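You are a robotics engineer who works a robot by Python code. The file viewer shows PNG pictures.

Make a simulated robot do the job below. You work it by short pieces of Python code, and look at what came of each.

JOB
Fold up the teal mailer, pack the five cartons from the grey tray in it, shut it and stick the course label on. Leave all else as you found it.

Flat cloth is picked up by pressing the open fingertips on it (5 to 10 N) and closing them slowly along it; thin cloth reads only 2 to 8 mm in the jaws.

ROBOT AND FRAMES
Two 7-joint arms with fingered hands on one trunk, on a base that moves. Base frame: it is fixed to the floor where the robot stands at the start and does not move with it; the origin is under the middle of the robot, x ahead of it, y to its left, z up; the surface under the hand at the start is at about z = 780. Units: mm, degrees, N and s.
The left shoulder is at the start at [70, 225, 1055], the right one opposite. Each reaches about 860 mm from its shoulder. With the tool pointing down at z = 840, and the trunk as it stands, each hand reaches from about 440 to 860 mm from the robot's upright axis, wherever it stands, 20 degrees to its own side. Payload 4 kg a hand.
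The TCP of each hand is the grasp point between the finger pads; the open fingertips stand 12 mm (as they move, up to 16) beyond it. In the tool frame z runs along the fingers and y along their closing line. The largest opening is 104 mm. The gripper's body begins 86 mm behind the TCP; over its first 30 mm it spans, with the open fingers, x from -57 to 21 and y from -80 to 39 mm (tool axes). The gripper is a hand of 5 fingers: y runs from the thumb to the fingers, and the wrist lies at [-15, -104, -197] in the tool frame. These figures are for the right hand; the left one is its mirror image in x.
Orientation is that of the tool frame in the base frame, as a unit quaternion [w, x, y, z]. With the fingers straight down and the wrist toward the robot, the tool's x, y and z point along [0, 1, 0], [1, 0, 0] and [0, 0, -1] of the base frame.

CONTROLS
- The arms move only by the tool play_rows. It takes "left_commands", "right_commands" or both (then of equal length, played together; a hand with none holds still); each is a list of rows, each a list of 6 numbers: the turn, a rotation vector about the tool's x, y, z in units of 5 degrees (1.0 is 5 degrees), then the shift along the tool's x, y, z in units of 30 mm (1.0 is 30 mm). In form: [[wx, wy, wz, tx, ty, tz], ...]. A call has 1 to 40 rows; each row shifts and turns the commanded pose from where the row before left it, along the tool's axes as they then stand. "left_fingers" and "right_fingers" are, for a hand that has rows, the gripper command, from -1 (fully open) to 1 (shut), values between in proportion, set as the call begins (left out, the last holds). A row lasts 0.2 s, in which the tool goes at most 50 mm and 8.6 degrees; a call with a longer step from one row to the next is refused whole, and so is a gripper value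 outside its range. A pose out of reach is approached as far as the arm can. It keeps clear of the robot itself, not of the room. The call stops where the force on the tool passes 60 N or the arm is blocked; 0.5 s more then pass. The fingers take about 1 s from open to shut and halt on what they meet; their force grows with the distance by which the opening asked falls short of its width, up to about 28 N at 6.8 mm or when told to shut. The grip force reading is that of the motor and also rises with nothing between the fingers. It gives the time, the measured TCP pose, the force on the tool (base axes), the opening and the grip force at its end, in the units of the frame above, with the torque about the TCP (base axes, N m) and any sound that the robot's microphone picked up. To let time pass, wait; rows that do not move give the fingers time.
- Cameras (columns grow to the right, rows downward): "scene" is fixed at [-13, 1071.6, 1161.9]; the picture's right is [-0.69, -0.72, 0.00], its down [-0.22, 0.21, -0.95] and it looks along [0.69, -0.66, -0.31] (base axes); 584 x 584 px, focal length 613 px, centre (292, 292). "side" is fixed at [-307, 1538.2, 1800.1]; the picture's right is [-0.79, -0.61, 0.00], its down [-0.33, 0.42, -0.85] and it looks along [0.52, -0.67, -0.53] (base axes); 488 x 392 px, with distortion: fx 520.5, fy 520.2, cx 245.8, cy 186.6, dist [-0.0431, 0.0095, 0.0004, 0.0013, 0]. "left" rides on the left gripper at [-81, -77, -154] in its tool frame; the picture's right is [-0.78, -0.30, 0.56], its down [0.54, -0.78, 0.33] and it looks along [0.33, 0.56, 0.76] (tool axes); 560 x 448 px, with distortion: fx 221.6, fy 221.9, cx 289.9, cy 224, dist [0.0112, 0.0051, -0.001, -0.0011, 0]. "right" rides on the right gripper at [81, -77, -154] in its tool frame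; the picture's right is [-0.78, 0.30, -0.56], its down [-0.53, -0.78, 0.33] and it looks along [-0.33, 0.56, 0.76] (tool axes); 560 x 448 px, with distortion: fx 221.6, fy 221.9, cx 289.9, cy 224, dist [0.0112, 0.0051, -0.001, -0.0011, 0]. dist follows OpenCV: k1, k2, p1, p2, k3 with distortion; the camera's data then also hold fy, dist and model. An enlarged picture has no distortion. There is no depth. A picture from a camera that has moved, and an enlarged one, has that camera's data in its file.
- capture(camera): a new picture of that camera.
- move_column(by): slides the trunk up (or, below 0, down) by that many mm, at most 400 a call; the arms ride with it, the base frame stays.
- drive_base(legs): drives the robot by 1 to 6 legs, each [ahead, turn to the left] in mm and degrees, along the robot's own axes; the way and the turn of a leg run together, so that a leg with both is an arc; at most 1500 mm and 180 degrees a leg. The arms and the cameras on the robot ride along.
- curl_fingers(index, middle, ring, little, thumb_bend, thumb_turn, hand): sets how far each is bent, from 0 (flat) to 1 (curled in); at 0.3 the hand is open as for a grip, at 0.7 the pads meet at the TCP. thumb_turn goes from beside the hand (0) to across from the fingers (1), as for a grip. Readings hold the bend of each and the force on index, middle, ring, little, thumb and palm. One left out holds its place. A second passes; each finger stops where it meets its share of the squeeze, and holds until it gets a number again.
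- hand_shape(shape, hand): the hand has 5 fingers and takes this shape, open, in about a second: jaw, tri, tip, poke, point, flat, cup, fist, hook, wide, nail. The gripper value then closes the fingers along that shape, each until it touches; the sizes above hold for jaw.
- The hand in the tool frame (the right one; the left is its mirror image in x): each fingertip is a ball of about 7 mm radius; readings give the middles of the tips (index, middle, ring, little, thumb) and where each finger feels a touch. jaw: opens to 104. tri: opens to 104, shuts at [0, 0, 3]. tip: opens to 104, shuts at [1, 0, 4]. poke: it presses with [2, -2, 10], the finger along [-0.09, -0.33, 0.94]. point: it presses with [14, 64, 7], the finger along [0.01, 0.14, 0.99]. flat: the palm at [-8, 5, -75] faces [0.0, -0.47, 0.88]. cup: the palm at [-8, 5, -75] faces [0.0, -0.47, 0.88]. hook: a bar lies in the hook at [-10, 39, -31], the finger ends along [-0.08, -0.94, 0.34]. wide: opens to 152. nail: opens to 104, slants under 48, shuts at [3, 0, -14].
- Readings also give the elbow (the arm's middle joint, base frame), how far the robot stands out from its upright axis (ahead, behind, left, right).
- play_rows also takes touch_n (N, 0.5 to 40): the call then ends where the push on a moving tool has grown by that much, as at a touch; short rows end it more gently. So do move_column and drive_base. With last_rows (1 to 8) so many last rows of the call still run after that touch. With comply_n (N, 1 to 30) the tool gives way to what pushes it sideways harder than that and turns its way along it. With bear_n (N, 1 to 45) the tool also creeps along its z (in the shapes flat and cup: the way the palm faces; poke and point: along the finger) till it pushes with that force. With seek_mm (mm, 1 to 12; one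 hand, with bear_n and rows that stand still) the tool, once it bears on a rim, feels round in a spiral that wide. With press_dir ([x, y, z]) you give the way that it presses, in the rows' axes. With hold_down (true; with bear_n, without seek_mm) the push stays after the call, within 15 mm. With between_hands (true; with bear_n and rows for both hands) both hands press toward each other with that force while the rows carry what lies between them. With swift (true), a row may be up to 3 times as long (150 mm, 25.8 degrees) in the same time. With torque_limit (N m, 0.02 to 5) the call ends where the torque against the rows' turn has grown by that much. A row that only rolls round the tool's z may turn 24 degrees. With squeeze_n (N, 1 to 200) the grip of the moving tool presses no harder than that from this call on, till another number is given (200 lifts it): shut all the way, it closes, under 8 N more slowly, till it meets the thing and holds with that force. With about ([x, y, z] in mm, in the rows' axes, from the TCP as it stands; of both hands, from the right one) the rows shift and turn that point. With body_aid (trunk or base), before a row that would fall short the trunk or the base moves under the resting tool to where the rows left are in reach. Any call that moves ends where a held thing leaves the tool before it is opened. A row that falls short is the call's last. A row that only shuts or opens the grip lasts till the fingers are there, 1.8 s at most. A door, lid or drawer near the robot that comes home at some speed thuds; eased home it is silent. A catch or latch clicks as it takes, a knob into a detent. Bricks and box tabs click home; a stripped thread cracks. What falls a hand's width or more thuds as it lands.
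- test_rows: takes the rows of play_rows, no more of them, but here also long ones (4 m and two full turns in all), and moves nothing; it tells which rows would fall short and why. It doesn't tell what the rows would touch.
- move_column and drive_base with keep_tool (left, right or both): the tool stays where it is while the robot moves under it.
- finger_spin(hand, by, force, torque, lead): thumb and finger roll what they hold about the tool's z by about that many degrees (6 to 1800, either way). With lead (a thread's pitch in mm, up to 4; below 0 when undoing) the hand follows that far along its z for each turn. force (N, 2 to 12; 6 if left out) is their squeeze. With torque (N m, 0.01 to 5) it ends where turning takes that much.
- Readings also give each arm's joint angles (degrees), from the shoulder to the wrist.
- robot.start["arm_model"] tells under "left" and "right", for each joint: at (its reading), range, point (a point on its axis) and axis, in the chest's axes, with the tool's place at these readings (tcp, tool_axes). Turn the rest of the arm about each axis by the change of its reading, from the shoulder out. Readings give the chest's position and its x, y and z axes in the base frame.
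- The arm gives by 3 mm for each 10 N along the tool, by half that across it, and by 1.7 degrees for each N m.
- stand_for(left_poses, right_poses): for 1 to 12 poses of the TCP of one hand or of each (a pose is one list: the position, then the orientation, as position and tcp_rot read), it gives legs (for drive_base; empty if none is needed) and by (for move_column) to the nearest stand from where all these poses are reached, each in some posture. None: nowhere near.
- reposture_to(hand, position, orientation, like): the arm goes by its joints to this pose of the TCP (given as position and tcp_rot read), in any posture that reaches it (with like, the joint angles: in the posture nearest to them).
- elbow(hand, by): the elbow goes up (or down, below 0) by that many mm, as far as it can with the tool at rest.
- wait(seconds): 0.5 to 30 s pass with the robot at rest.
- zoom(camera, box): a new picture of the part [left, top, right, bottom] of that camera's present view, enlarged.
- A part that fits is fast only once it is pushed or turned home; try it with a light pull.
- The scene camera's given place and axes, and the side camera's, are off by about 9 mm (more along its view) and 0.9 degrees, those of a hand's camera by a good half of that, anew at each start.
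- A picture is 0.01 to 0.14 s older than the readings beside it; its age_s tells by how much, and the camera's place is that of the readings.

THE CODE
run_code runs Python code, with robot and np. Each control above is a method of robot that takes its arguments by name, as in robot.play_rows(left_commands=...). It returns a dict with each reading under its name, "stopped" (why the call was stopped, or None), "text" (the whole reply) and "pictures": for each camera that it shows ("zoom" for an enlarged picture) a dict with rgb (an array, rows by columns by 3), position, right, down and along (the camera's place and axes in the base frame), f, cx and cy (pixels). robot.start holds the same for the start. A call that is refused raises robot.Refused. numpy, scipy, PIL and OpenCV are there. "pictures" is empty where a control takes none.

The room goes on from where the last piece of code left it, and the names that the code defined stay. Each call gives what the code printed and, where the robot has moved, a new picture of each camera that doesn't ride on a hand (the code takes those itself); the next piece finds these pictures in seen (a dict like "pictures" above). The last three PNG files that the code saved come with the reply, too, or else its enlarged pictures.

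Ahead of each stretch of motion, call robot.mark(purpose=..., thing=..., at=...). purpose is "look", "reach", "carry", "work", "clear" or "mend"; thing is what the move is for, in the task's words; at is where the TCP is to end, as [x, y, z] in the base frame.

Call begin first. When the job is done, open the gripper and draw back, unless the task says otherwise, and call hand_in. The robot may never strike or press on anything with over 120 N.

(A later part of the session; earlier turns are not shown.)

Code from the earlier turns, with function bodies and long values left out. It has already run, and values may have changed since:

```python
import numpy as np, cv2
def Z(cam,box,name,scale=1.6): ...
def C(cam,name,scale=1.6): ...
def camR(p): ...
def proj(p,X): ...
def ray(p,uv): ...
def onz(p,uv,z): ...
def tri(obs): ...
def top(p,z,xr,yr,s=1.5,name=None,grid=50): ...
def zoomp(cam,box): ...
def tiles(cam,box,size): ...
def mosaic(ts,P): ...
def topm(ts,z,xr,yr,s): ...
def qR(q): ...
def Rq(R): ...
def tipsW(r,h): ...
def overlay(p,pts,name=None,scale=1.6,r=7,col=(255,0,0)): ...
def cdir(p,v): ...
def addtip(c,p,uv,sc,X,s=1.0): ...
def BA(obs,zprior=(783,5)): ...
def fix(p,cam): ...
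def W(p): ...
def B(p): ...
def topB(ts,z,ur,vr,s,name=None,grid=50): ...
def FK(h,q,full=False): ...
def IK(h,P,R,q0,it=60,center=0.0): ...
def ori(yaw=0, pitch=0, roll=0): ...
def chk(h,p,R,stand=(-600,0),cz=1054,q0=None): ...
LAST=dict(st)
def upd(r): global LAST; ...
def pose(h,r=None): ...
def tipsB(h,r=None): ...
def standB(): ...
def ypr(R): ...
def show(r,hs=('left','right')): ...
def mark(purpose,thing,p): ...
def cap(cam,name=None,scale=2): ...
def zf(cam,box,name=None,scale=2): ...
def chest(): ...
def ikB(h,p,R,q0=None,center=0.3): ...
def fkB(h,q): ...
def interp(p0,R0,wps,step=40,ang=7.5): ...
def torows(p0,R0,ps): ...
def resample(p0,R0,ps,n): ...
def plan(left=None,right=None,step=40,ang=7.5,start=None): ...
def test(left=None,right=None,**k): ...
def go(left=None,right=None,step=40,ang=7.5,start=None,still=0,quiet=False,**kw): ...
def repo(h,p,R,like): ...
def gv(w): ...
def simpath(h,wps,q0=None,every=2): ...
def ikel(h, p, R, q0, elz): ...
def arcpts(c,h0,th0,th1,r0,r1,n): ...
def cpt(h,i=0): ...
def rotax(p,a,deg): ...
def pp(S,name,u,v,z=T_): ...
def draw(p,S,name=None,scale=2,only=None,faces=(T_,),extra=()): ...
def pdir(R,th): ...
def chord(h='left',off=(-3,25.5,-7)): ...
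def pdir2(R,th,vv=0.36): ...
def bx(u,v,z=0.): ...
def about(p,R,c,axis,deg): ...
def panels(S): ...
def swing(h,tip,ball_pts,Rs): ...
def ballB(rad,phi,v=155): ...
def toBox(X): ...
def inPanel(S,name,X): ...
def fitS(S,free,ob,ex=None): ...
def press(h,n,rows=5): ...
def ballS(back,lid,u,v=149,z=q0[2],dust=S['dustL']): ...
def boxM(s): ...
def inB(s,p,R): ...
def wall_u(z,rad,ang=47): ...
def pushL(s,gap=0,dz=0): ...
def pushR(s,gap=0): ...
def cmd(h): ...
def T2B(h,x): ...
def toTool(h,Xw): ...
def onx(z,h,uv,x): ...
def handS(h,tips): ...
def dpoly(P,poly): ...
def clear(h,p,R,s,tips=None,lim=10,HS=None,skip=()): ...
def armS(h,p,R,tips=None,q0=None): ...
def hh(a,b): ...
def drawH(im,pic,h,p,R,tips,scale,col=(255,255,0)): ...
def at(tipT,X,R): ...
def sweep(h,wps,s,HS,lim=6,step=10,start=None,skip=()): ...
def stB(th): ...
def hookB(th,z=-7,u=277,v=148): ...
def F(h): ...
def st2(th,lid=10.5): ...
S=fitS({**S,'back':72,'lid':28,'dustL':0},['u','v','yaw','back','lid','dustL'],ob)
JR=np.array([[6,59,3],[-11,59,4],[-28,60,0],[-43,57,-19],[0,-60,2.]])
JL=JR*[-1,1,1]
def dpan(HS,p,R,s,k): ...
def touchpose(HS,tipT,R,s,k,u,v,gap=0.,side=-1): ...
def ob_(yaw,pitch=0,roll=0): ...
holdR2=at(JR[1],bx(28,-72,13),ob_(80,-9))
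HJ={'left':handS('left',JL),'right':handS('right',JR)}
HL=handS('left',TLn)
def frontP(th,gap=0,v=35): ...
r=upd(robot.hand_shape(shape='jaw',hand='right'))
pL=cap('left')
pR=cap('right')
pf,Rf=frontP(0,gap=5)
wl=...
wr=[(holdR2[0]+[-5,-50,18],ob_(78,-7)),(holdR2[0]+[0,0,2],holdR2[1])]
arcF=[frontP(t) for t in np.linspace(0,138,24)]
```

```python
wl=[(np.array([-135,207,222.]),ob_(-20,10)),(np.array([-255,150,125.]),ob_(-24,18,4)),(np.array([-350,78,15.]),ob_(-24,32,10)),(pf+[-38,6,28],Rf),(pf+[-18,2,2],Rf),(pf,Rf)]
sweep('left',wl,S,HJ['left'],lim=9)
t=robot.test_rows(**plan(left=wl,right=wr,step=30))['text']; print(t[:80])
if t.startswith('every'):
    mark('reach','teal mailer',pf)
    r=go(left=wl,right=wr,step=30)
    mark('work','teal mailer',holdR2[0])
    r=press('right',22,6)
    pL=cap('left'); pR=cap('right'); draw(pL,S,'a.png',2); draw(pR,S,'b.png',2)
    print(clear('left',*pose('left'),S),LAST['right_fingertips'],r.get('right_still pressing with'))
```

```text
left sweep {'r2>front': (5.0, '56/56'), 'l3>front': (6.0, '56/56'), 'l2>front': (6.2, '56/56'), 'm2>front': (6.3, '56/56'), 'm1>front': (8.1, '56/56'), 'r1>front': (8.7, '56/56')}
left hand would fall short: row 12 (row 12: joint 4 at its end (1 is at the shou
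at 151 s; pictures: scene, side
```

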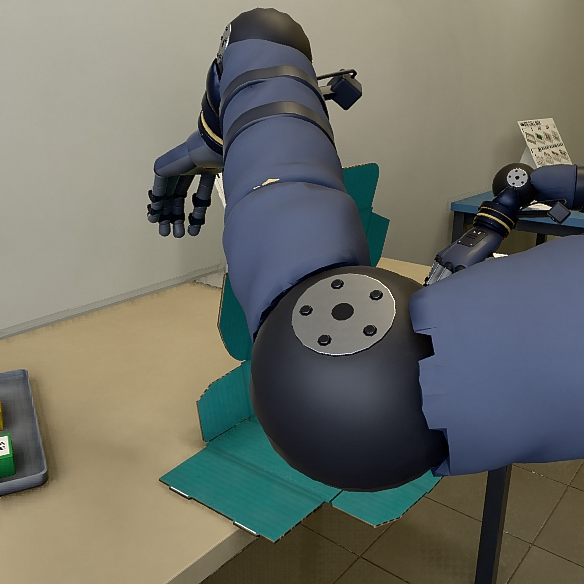

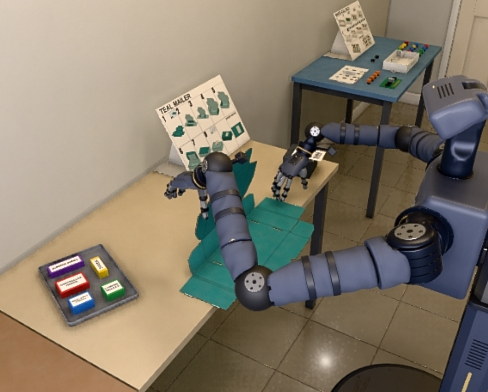

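```python
wl=[(np.array([-135,207,220.]),ob_(-20,10)),(np.array([-245,135,90.]),ob_(-24,20,4)),(np.array([-335,72,0.]),ob_(-24,36,10)),(pf+[-38,6,30],Rf),(pf+[-18,2,2],Rf),(pf,Rf)]
sweep('left',wl,S,HJ['left'],lim=9)
t=robot.test_rows(**plan(left=wl,right=wr,step=30))['text']; print(t[:200])
if t.startswith('every'):
    mark('reach','teal mailer',pf)
    r=go(left=wl,right=wr,step=30)
    mark('work','teal mailer',holdR2[0])
    r=press('right',22,6)
    pL=cap('left'); pR=cap('right'); draw(pL,S,'a.png',2); draw(pR,S,'b.png',2)
    print(clear('left',*pose('left'),S),LAST['right_fingertips'],r.get('right_still pressing with'))
```

```text
left sweep {'r2>front': (5.0, '55/55'), 'mT>front': (5.2, '46/55'), 'mT>dustL': (5.5, '11/55'), 'l3>front': (6.0, '55/55'), 'l2>front': (6.2, '55/55'), 'm2>front': (6.3, '55/55'), 'iT>dustL': (6.7, '10/55'), 'rT>dustL': (6.8, '12/55'), 'iT>front': (7.8, '45/55'), 'rT>front': (8.0, '47/55'), 'm1>front': (8.1, '55/55'), 'm3>dustL': (8.5, '11/55'), 'r1>front': (8.7, '55/55')}
every row is in reach
left fingertips at the last pose, as now bent (base frame): [[304.0, 501.0, 739.0], [307.0, 517.0, 743.0], [307.0, 533.0, 749.0], [292.0, 546.0, 762.0], [220.0, 528.0, 662.0]]
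ri
t 159.0 stopped: None | stand [-722.4    4.5    0.7] cz 1116.7
  left p [-332.1   41.3  -75.2] ypr [-22.2  42.1  14.4] F [-0.3 -0.1 -0.4] w 97.9 ff [0.1, 0.0, 0.1, 0.1, 0.1, 0.1] q [  7.  31. -76. 113. -67. -65.  80.] el [-616.  384.   47.]
  right p [-130.7 -105.8   27.9] ypr [82.1 -8.8  0.1] F [ 0.3  0.6 -0.1] w 97.9 ff [0.0, 0.0, 0.0, 0.0, 0.1, 0.0] q [ 69.  31. -72.  74.  90. -71. -45.] el [-373. -369.  239.]
  > left joints allow a turn about the tool's z of: [200.0, -100.0]
  > right joints allow a turn about the tool's z of: [210.0, -60.0]
t 160.8 stopped: None | stand [-722.4    4.5    0.7] cz 1116.5
  right p [-130.4 -107.5   20.6] ypr [82.  -6.4 -0.8] F [-2.2 -1.7 19.8] w 96.6 ff [0.0, 20.0, 0.0, 0.0, 0.0, 0.1] q [ 67.  31. -71.  74.  91. -68. -47.] el [-381. -372.  231.]
  > left_mean force: [0.29, -0.01, -0.08]
  > right_mean force: [-0.62, -0.99, 11.9]
  > right_touch: [-, [-6.4, 60.5, 10.8], -, -, -]
  > right joints allow a turn about the tool's z of: [210.0, -60.0]
{'r2>front': 7.1, 'm2>front': 8.8, 'l3>front': 9.4} [[5.4, 53.6, 4.1], [-9.8, 58.4, 2.1], [-28.4, 58.6, 0.4], [-42.3, 56.3, -19.3], [0.3, -58.9, 1.7]] 22
at 162 s; pictures: scene, side, a.png, b.png
```

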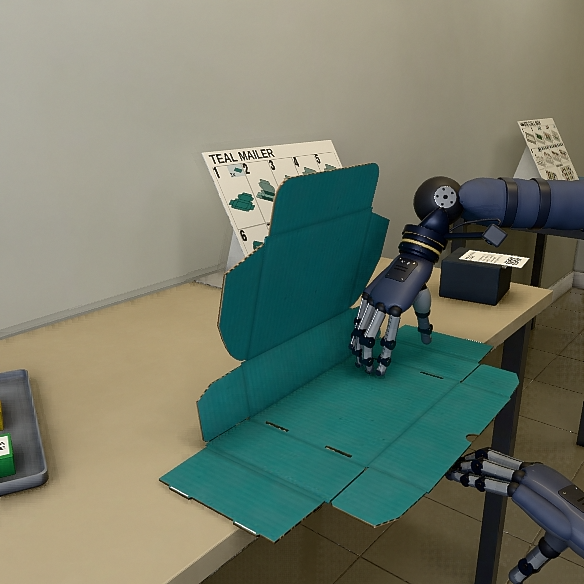

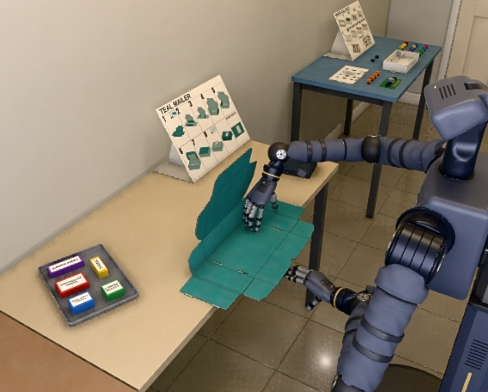

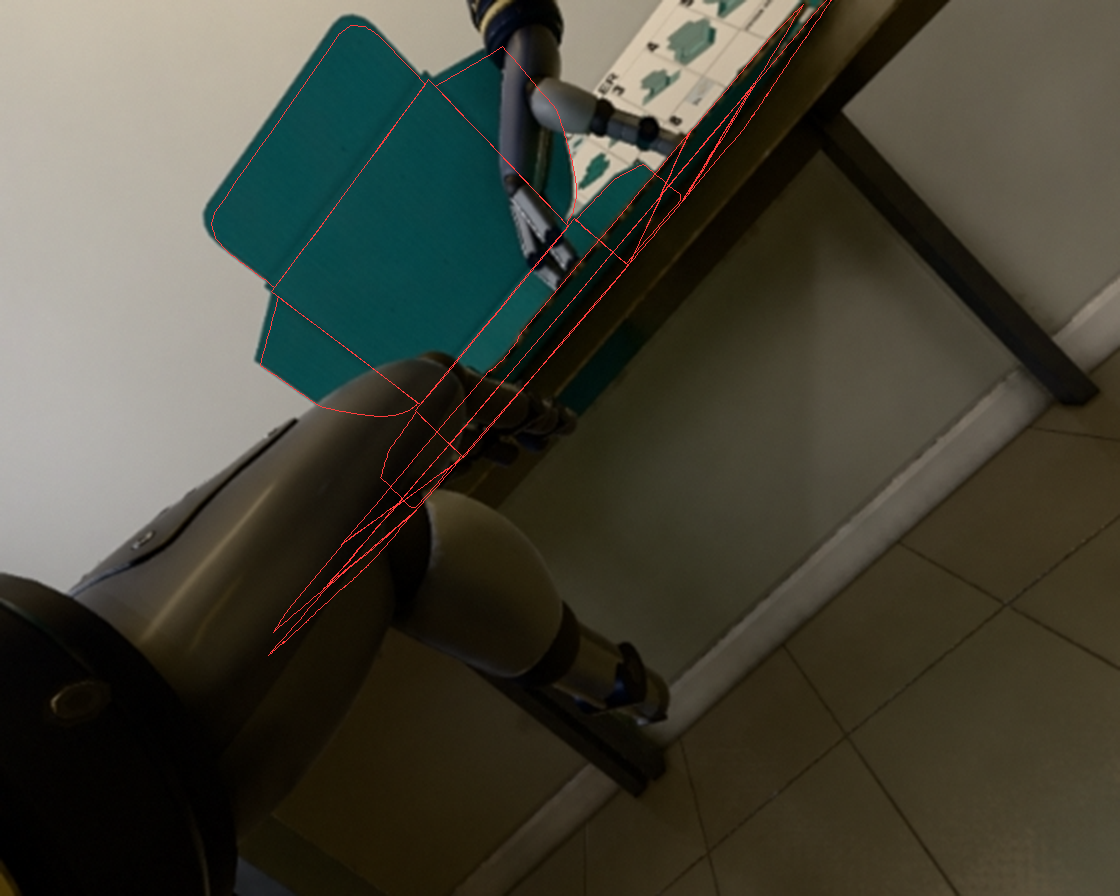

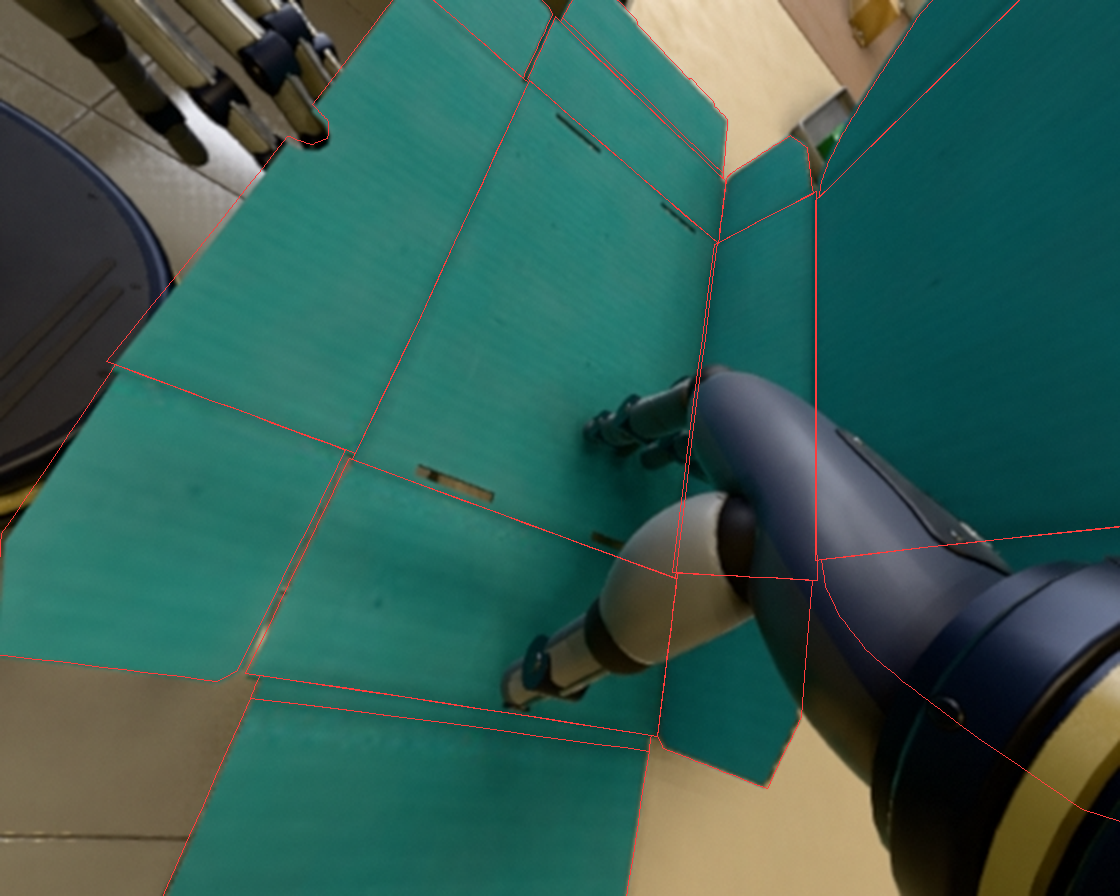

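```python
mark('work','teal mailer',frontP(138)[0])
r=go(left=[frontP(t) for t in np.arange(0,60.1,6)],step=25)
print(F('right'))
s={**S,'front':60}
pR=cap('right'); draw(pR,s,'b.png',2); z=zf('scene',[290,300,584,584]); draw(z,s,'a.png',2)
```

```text
t 165.9 stopped: None | stand [-722.4    4.5    0.7] cz 1116.3
  left p [-326.6   51.9   15.6] ypr [-25.   17.7  11.9] F [-6.   3.1 -0.6] w 97.1 ff [0.0, 0.0, 6.2, 0.0, 0.0, 0.1] q [ 21.  30. -65. 136. -15. -85.  43.] el [-546.  380.   62.]
  > left_touch: [-, -, [29.7, 68.9, -6.9], -, -]
  > right_touch: [-, [-8.8, 65.4, 10.6], -, -, -]
  > left joints allow a turn about the tool's z of: [290.0, -80.0]
[ 6.1 -0.2 20.8]
at 168 s; pictures: scene, side, b.png, a.png
```

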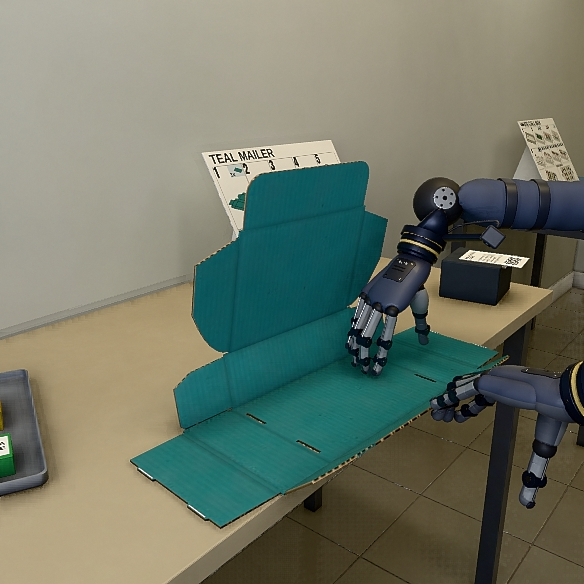

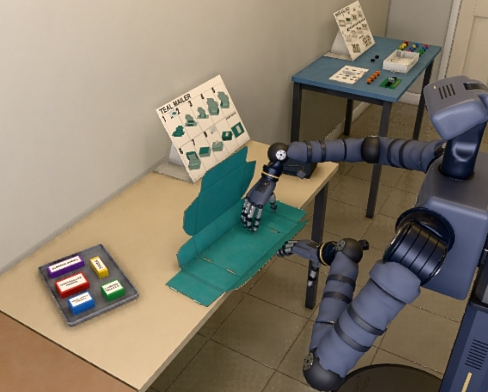

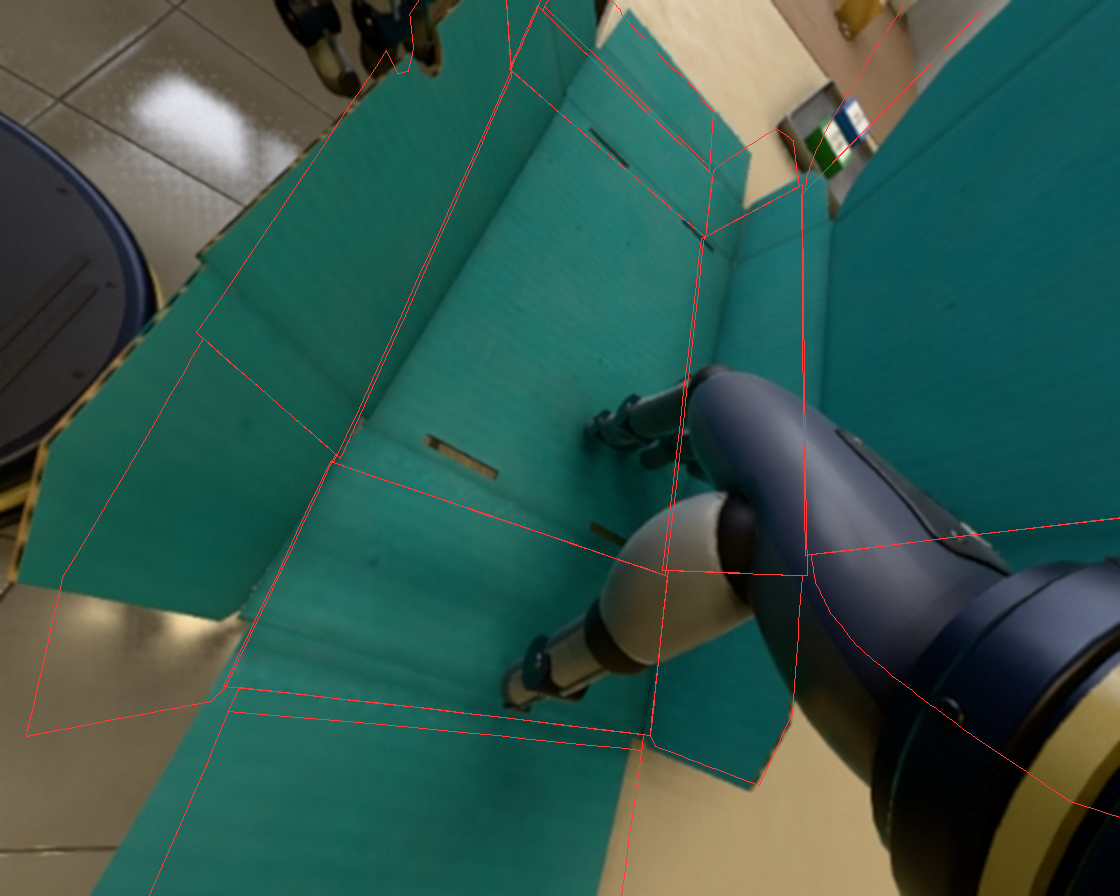

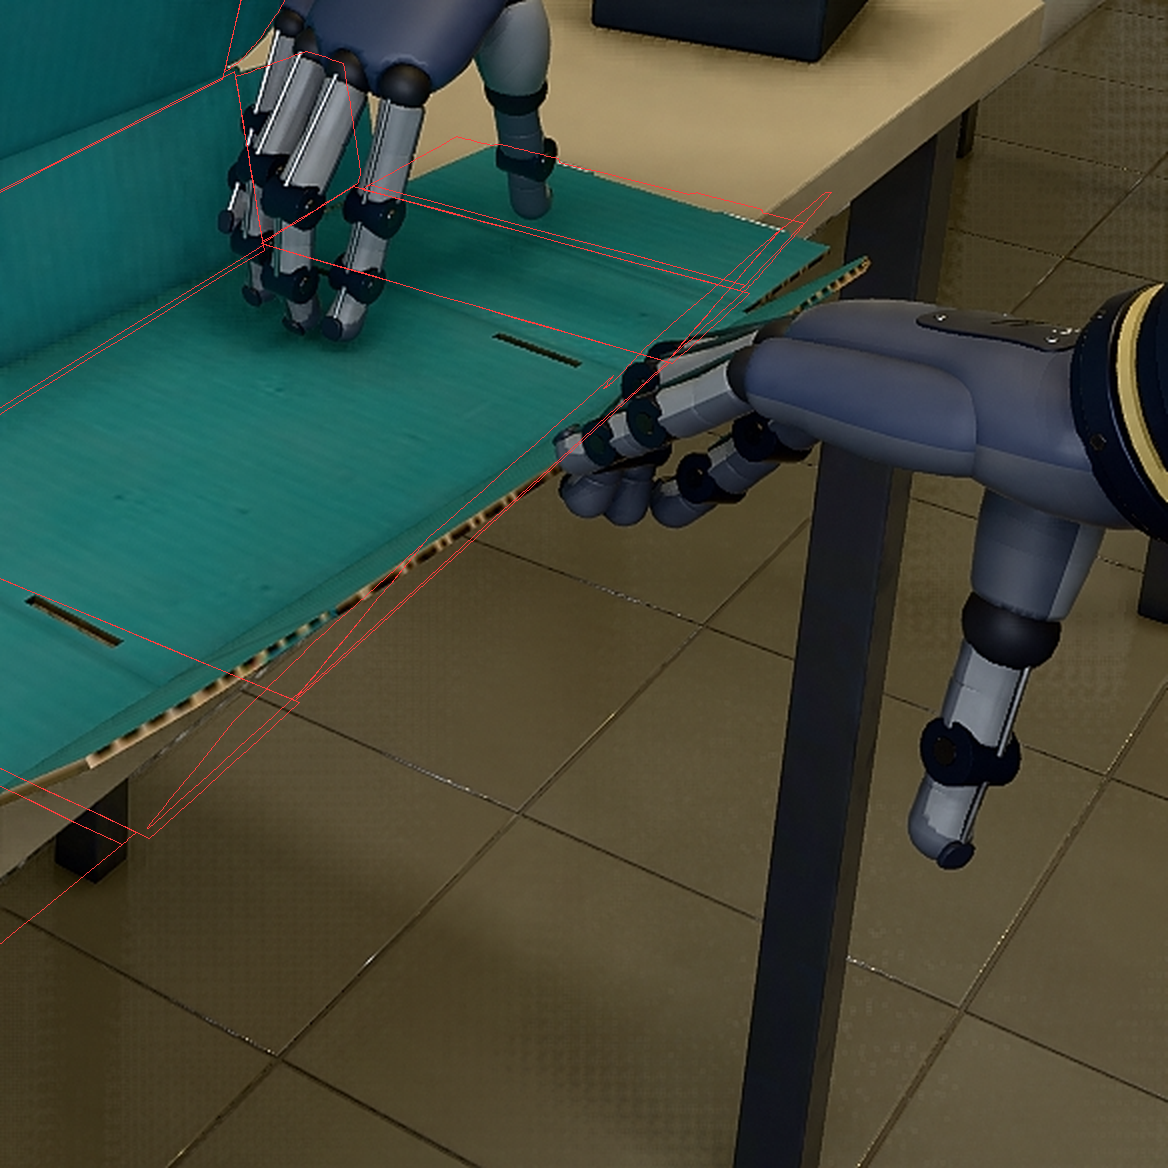

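```python
pS=cap('scene')
ob=[(pR,2,(427,435),'base',-60,-117),(pR,2,(498,471),'base',-26.5,-117),(pR,2,(749,153),'inL',75.5,273),(pR,2,(627,11),'inL',-75.5,273),(pR,2,(20,579),'feR',-134.5,-200),(pR,2,(49,450),'feR',-146.5,-174),(pR,2,(202,262),'front',-152.5,-123),
 (pS,1,(130.5,460),'inL',75.5,273),(pS,1,(221,526),'inL',-75.5,273),(z,2,(827,246),'inR',-75.5,-273),(z,2,(865,257),'feR',-146.5,-174),(pR,2,(751,790),'beR',134.2,-200),(z,2,(122,641),'base',-60,117),(z,2,(28,600),'base',-26.5,121)]
S=fitS({**S,'front':45,'yaw':-8},['u','v','yaw','front'],ob)
draw(pR,S,'b.png',2); draw(z,S,'a.png',2); pL=cap('left'); draw(pL,S,'c.png',2)
print([inPanel(S,'front',x).round(1) for x in tipsB('left')], clear('left',*pose('left'),S)); print([toBox(x).round() for x in tipsB('right')],clear('right',*pose('right'),S))
```

```text
{'u': -125.23, 'v': 26.38, 'yaw': -4.62, 'front': 42.41} res [0.5 0.8 0.6 1.6 2.1 1.4 2.3 0.3 0.4 1.4 4.8 1.7 0.4 0.9] []
[array([-152.5,  -15.4,  -26.6]), array([-150.4,    1.1,  -18.9]), array([-151.4,   14.6,   -8.1]), array([-168.1,   28.8,   -0.2]), array([-205.7,   28. , -121.8])] {'r3>front': -0.7, 'rT>front': 1.1, 'r2>front': 4.6, 'm2>front': 6.0, 'm3>front': 6.0, 'lT>front': 8.6}
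[array([  9., -78.,  10.]), array([ 28., -70.,  11.]), array([ 43., -76.,  14.]), array([ 56., -77.,  34.]), array([   5., -190.,   23.])] {'iT>base': 0.1, 'mT>base': 1.3, 'iT>table': 2.9, 'mT>table': 4.1, 'rT>base': 4.3, 'i3>base': 6.6, 'rT>table': 7.1, 'm3>base': 7.2, 'i3>table': 9.4, 'm3>table': 10.0}
at 172 s; pictures: b.png, a.png, c.png
```

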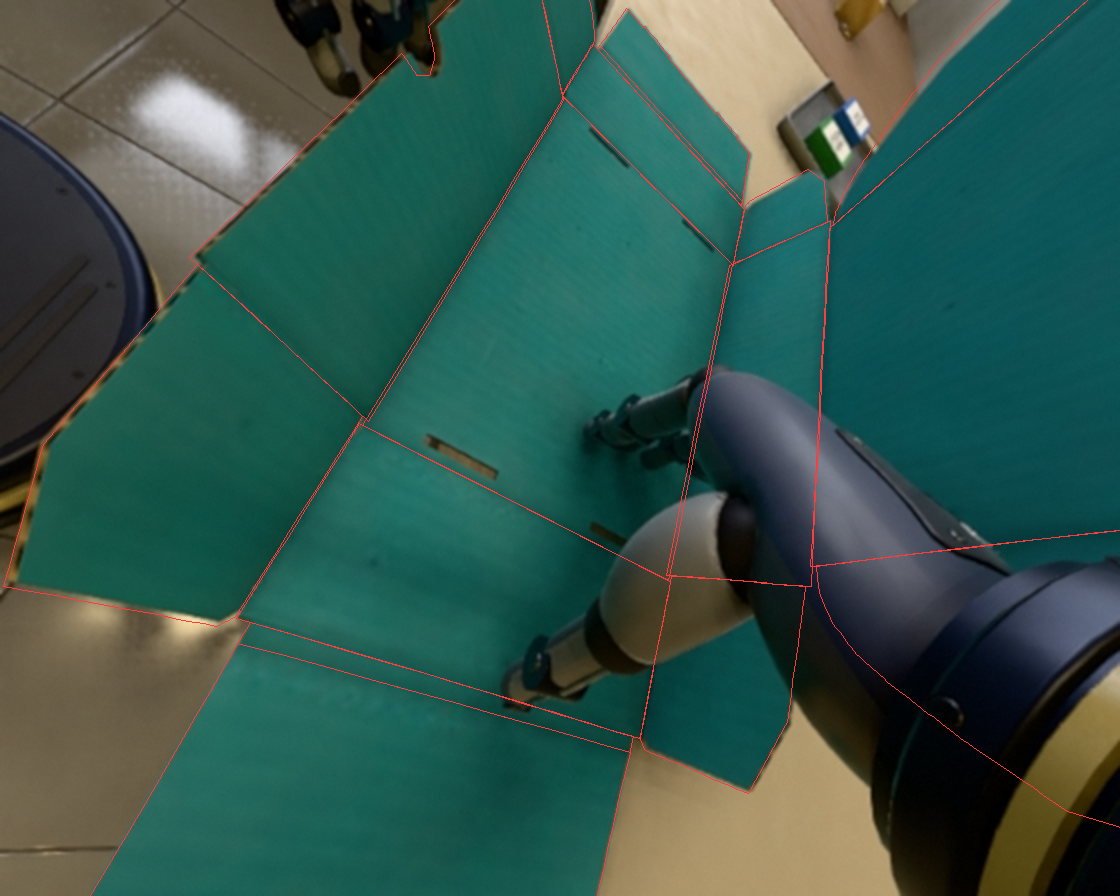

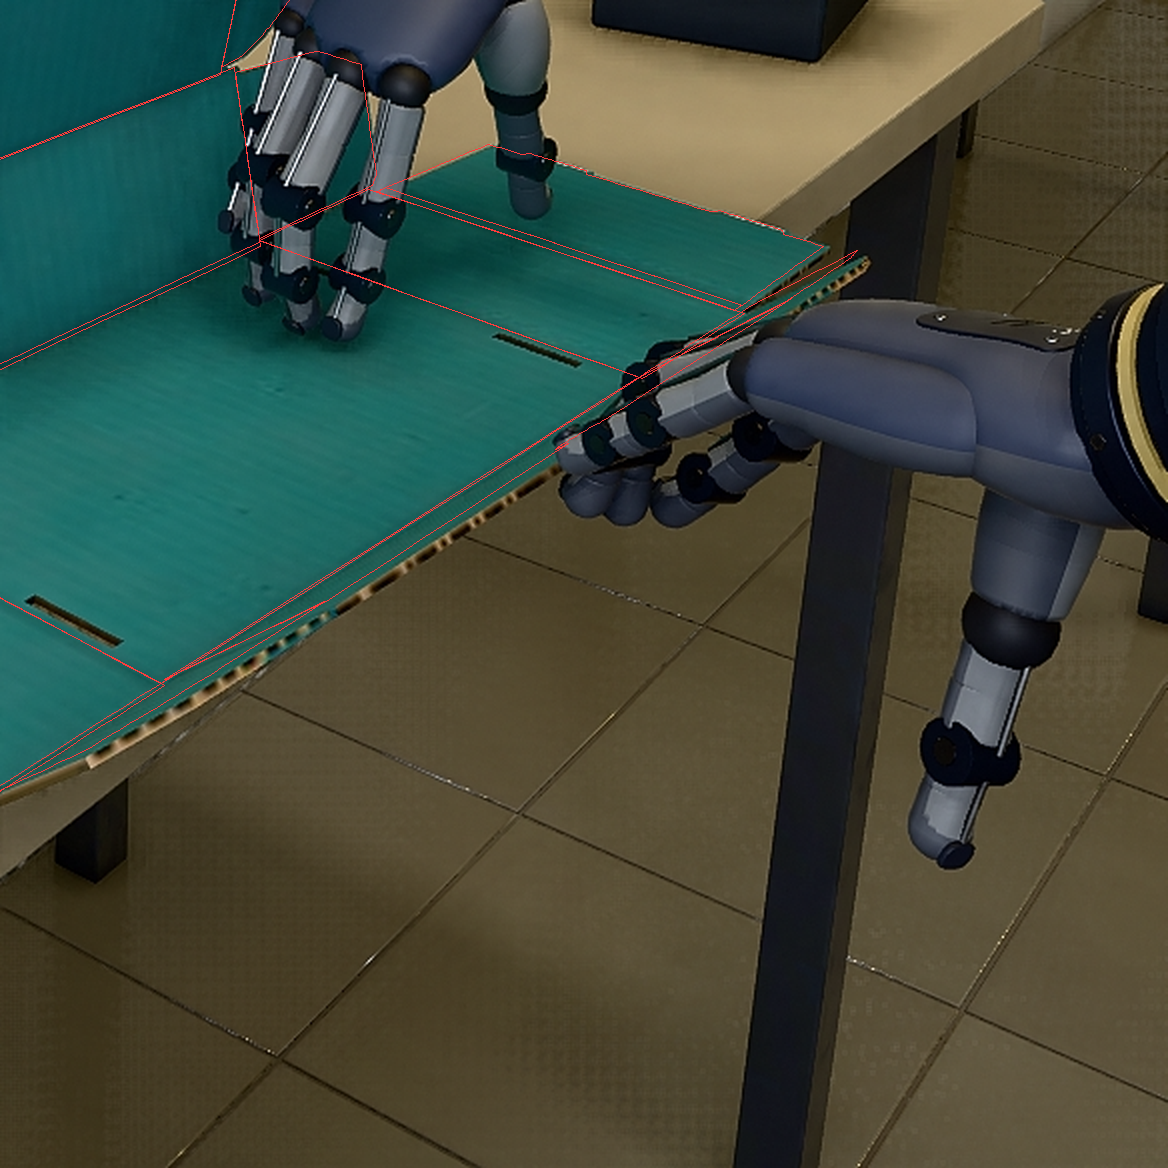

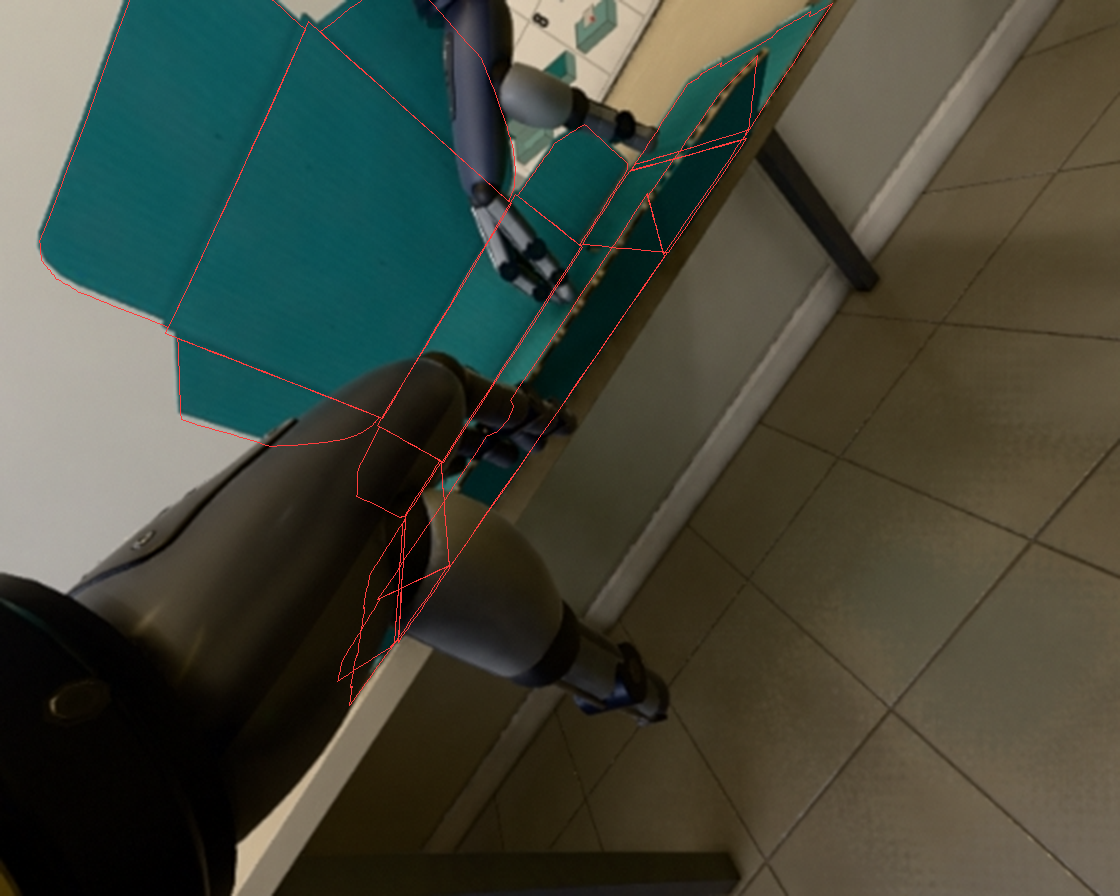

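```python
def frontP2(th,gap=0):
    R=ob_(np.interp(th,[42,70,138],[-20.5,-22,-24]),np.interp(th,[42,50,62,90,138],[18,28,26,12,4]),np.interp(th,[42,90,138],[12,12,6]))
    return touchpose(HJ['left'],JL[2],R,{**S,'front':th},'front',np.interp(th,[42,50,62,80],[-151,-146,-139,-137]),np.interp(th,[42,62],[15,36]),gap)
q=None
for th in(42,46,50,56,62,70,80,90,110,138):
    s={**S,'front':th}; p,R=frontP2(th); q,e,a,pts=ikB('left',p,R,q,center=.05)
    d,n,x=dpan(HJ['left'],p,R,s,'front')
    print(th,p.round(),q.round(),round(e,1),n,x.round(),[list(inPanel(s,'front',p+R@JL[i])[::2].round().astype(int).tolist()) for i in range(4)],hh(armS('left',p,R,tips=JL),armS('right',*pose('right'))),{k:v for k,v in clear('right',*pose('right'),s,lim=20).items() if 'front' in k or 'fe' in k})
```

```text
42 [-326.   51.   16.] [ 19.  29. -64. 136. -16. -84.  42.] 0.0 r3 [-156.   14.   -6.] [[-151, -23], [-149, -18], [-151, -9], [-168, 2]] (150, 'm2', 'i1') {}
46 [-319.   54.   13.] [ 16.  31. -64. 135. -22. -77.  45.] 0.0 r3 [-154.   18.   -7.] [[-148, -22], [-146, -17], [-148, -9], [-167, -1]] (147, 'iT', 'i1') {}
50 [-311.   57.   11.] [ 13.  33. -63. 134. -28. -70.  48.] 0.0 r3 [-157.   22.   -6.] [[-144, -21], [-143, -16], [-146, -9], [-165, -4]] (143, 'iT', 'i1') {}
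56 [-305.   64.   14.] [ 14.  34. -61. 134. -24. -70.  47.] 0.0 r3 [-153.   29.   -7.] [[-139, -22], [-139, -16], [-142, -9], [-162, -6]] (141, 'iT', 'i1') {}
62 [-298.   70.   16.] [ 15.  35. -60. 134. -20. -70.  45.] 0.0 r2 [-155.   34.   -7.] [[-135, -21], [-134, -15], [-139, -9], [-159, -7]] (138, 'iT', 'i1') {}
70 [-291.   71.   24.] [ 19.  34. -58. 134. -12. -74.  41.] 0.0 r2 [-154.   34.   -7.] [[-132, -20], [-133, -14], [-138, -8], [-158, -7]] (132, 'iT', 'i1') {}
80 [-283.   71.   31.] [ 23.  31. -56. 133.  -4. -80.  37.] 0.0 rT [-137.   36.   -7.] [[-129, -19], [-131, -13], [-137, -7], [-157, -8]] (125, 'iT', 'i1') {}
90 [-276.   71.   39.] [ 28.  29. -55. 132.   4. -86.  34.] 0.0 rT [-137.   36.   -7.] [[-127, -19], [-130, -13], [-137, -7], [-158, -10]] (118, 'iT', 'i1') {}
110 [-257.   71.   43.] [ 32.  29. -52. 127.  13. -86.  33.] 0.0 rT [-137.   36.   -7.] [[-125, -16], [-128, -11], [-137, -7], [-156, -15]] (104, 'iT', 'i1') {}
138 [-234.   70.   38.] [ 37.  28. -51. 120.  23. -84.  31.] 0.0 rT [-137.   36.   -7.] [[-122, -12], [-128, -8], [-137, -7], [-151, -21]] (89, 'i3', 'i1') {}
at 172 s; pictures: none, as the robot has not moved
```

```python
mark('work','teal mailer',frontP2(90)[0])
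r=press('right',28,2)
r=go(left=[frontP2(t) for t in (46,50,56,62,68,74,80,86,92)],step=25,ang=5,still=2)
print(F('right'))
s={**S,'front':92}
pR=cap('right'); draw(pR,s,'b.png',2); z=zf('scene',[230,290,524,584]); draw(z,s,'a.png',2)
```

```text
t 173.6 stopped: None | stand [-722.4    4.5    0.7] cz 1116.2
  right p [-128.9 -105.    20.2] ypr [81.7 -5.3 -1.4] F [ 2.6  1.9 24.3] w 98.0 ff [0.1, 25.0, 0.1, 0.1, 0.0, 0.1] q [ 67.  32. -70.  74.  91. -67. -47.] el [-378. -375.  229.]
  > left_mean force: [-3.4, -0.74, -1.97]
  > left_touch: [-, -, [30.4, 66.6, -5.3], -, -]
  > right_mean force: [2.13, 1.49, 25.44]
  > right_touch: [-, [-6.5, 61.4, 10.8], -, -, -]
  > right joints allow a turn about the tool's z of: [210.0, -60.0]
t 177.1 stopped: None | stand [-722.4    4.5    0.7] cz 1115.7
  left p [-275.5   70.7   39. ] ypr [-27.6  12.   11.9] F [-4.  -0.1 -1.4] w 97.9 ff [0.0, 0.0, 4.2, 0.0, 0.0, 0.0] q [ 32.  32. -59. 131.   6. -85.  38.] el [-493.  391.   98.]
  > left_mean force: [-4.3, -0.73, -1.27]
  > left_touch: [-, -, [31.8, 66.1, -2.1], -, -]
  > right_mean force: [2.74, 1.98, 27.63]
  > right_touch: [-, [-7.0, 62.6, 10.8], -, -, -]
  > left joints allow a turn about the tool's z of: [250.0, -70.0]
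[ 2.5  1.2 28.2]
at 179 s; pictures: scene, side, b.png, a.png
```

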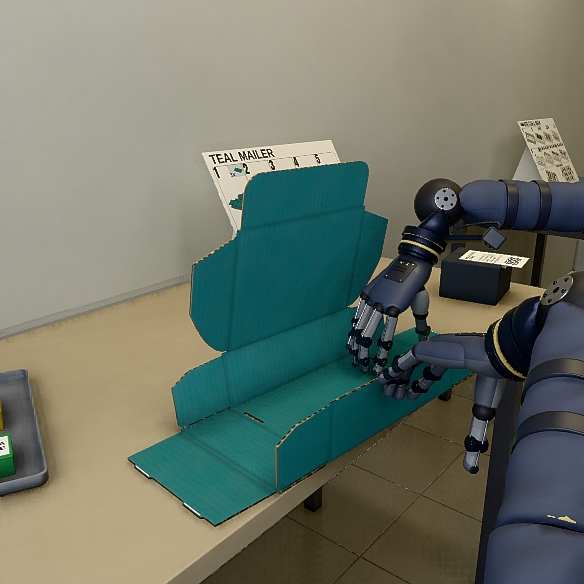

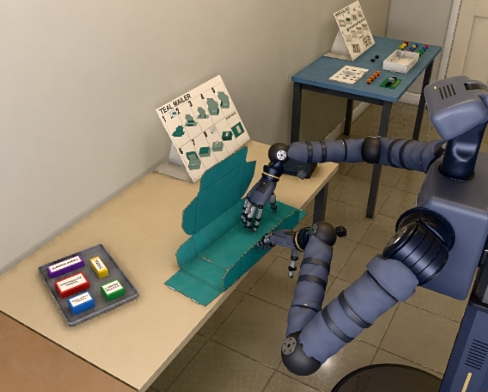

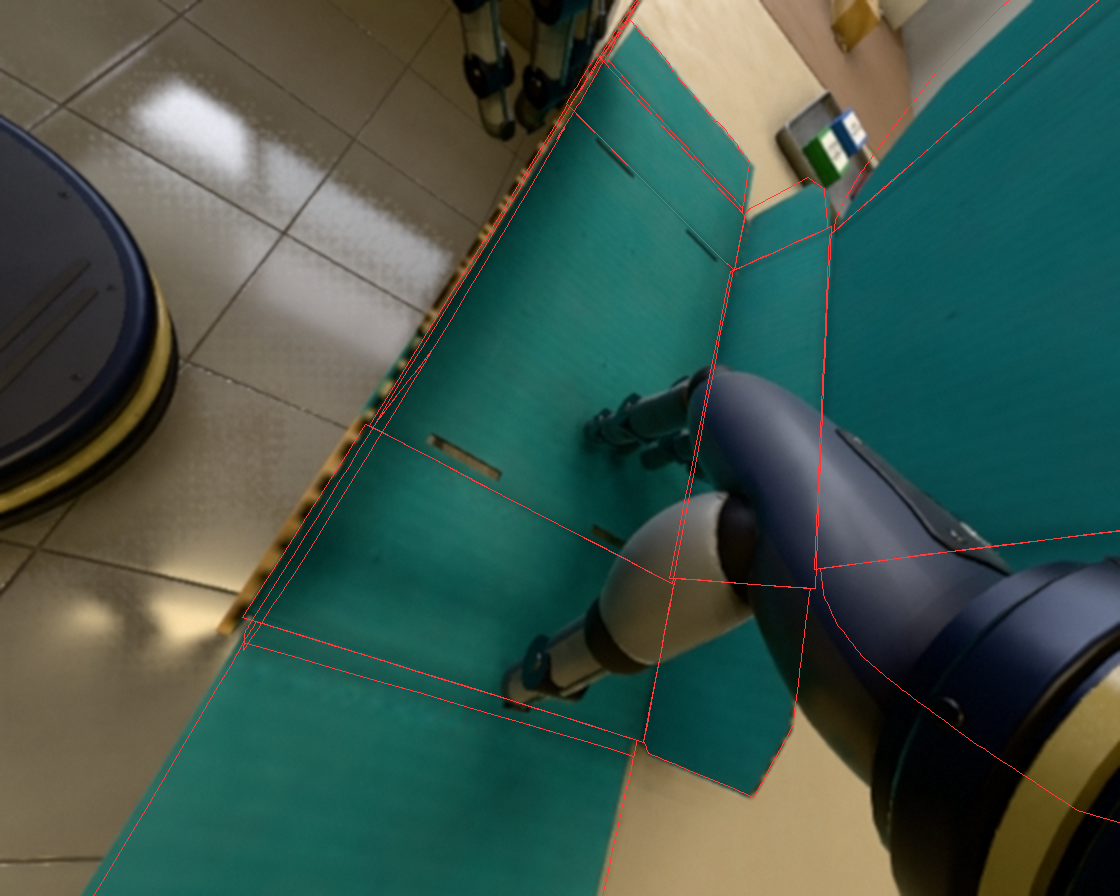

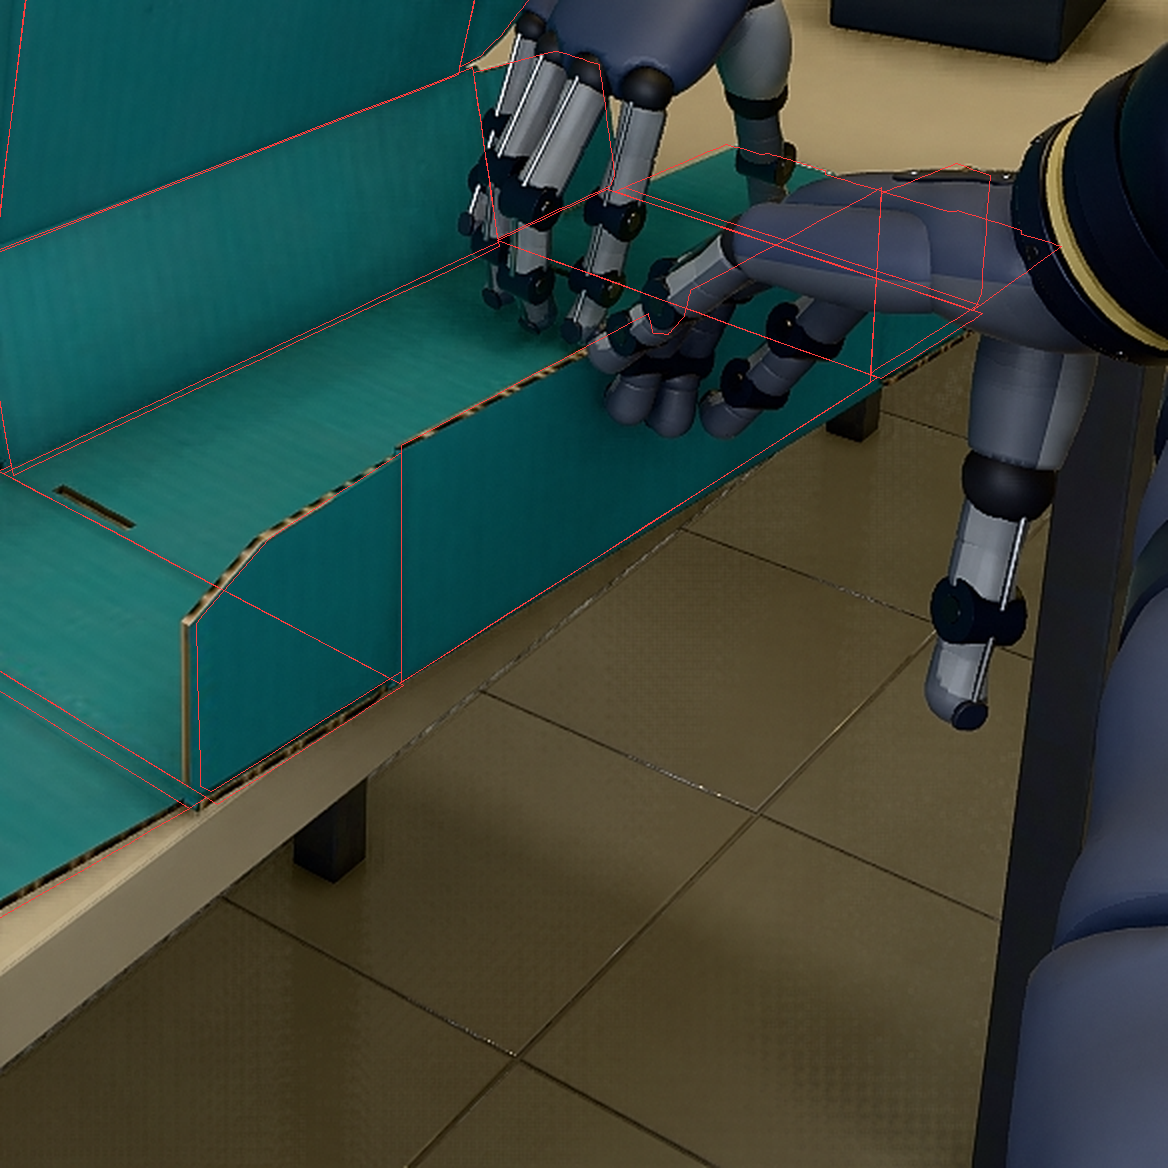

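```python
ob=[(pR,2,(429,436),'base',-60,-117),(pR,2,(502,474),'base',-26.5,-117),(pR,2,(753,167),'inL',75.5,273),(pR,2,(753,797),'beR',134.2,-200),(z,2,(56,489),'base',60,121),(z,2,(135,524),'base',26.5,117),(z,2,(181,621),'feL',-134.5,200),(pR,2,(231,633),'feR',-134.5,-200)]
S=fitS({**S,'front':90},['u','v','yaw','front'],ob)
mark('work','teal mailer',frontP2(140)[0])
r=go(left=[frontP2(t) for t in np.arange(98,141,6)],step=25,ang=5,still=2)
print(F('right'))
s={**S,'front':138}
pR=cap('right'); draw(pR,s,'b.png',2); z=zf('scene',[230,290,524,584]); draw(z,s,'a.png',2,faces=(0,))
```

```text
{'u': -123.57, 'v': 26.61, 'yaw': -5.49, 'front': 89.85} res [1.9 0.8 0.6 1.2 0.6 0.7 0.7 0.9] []
t 182.7 stopped: None | stand [-722.5    4.6    0.7] cz 1114.7
  left p [-230.2   70.5   41.1] ypr [-29.4   4.6   6. ] F [-8.2  1.9  6. ] w 97.6 ff [0.0, 0.4, 9.1, 0.1, 0.1, 0.1] q [ 40.  30. -53. 120.  26. -82.  32.] el [-458.  387.  117.]
  > left_mean force: [-8.28, -0.17, 4.98]
  > left_touch: [-, [15.2, 62.0, 11.7], [31.1, 61.9, 6.9], -, -]
  > right_mean force: [3.95, 1.8, 26.37]
  > right_touch: [-, [-6.8, 62.1, 12.2], -, -, -]
  > left joints allow a turn about the tool's z of: [210.0, -70.0]
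[ 3.6  1.6 26.2]
at 185 s; pictures: scene, side, b.png, a.png
```

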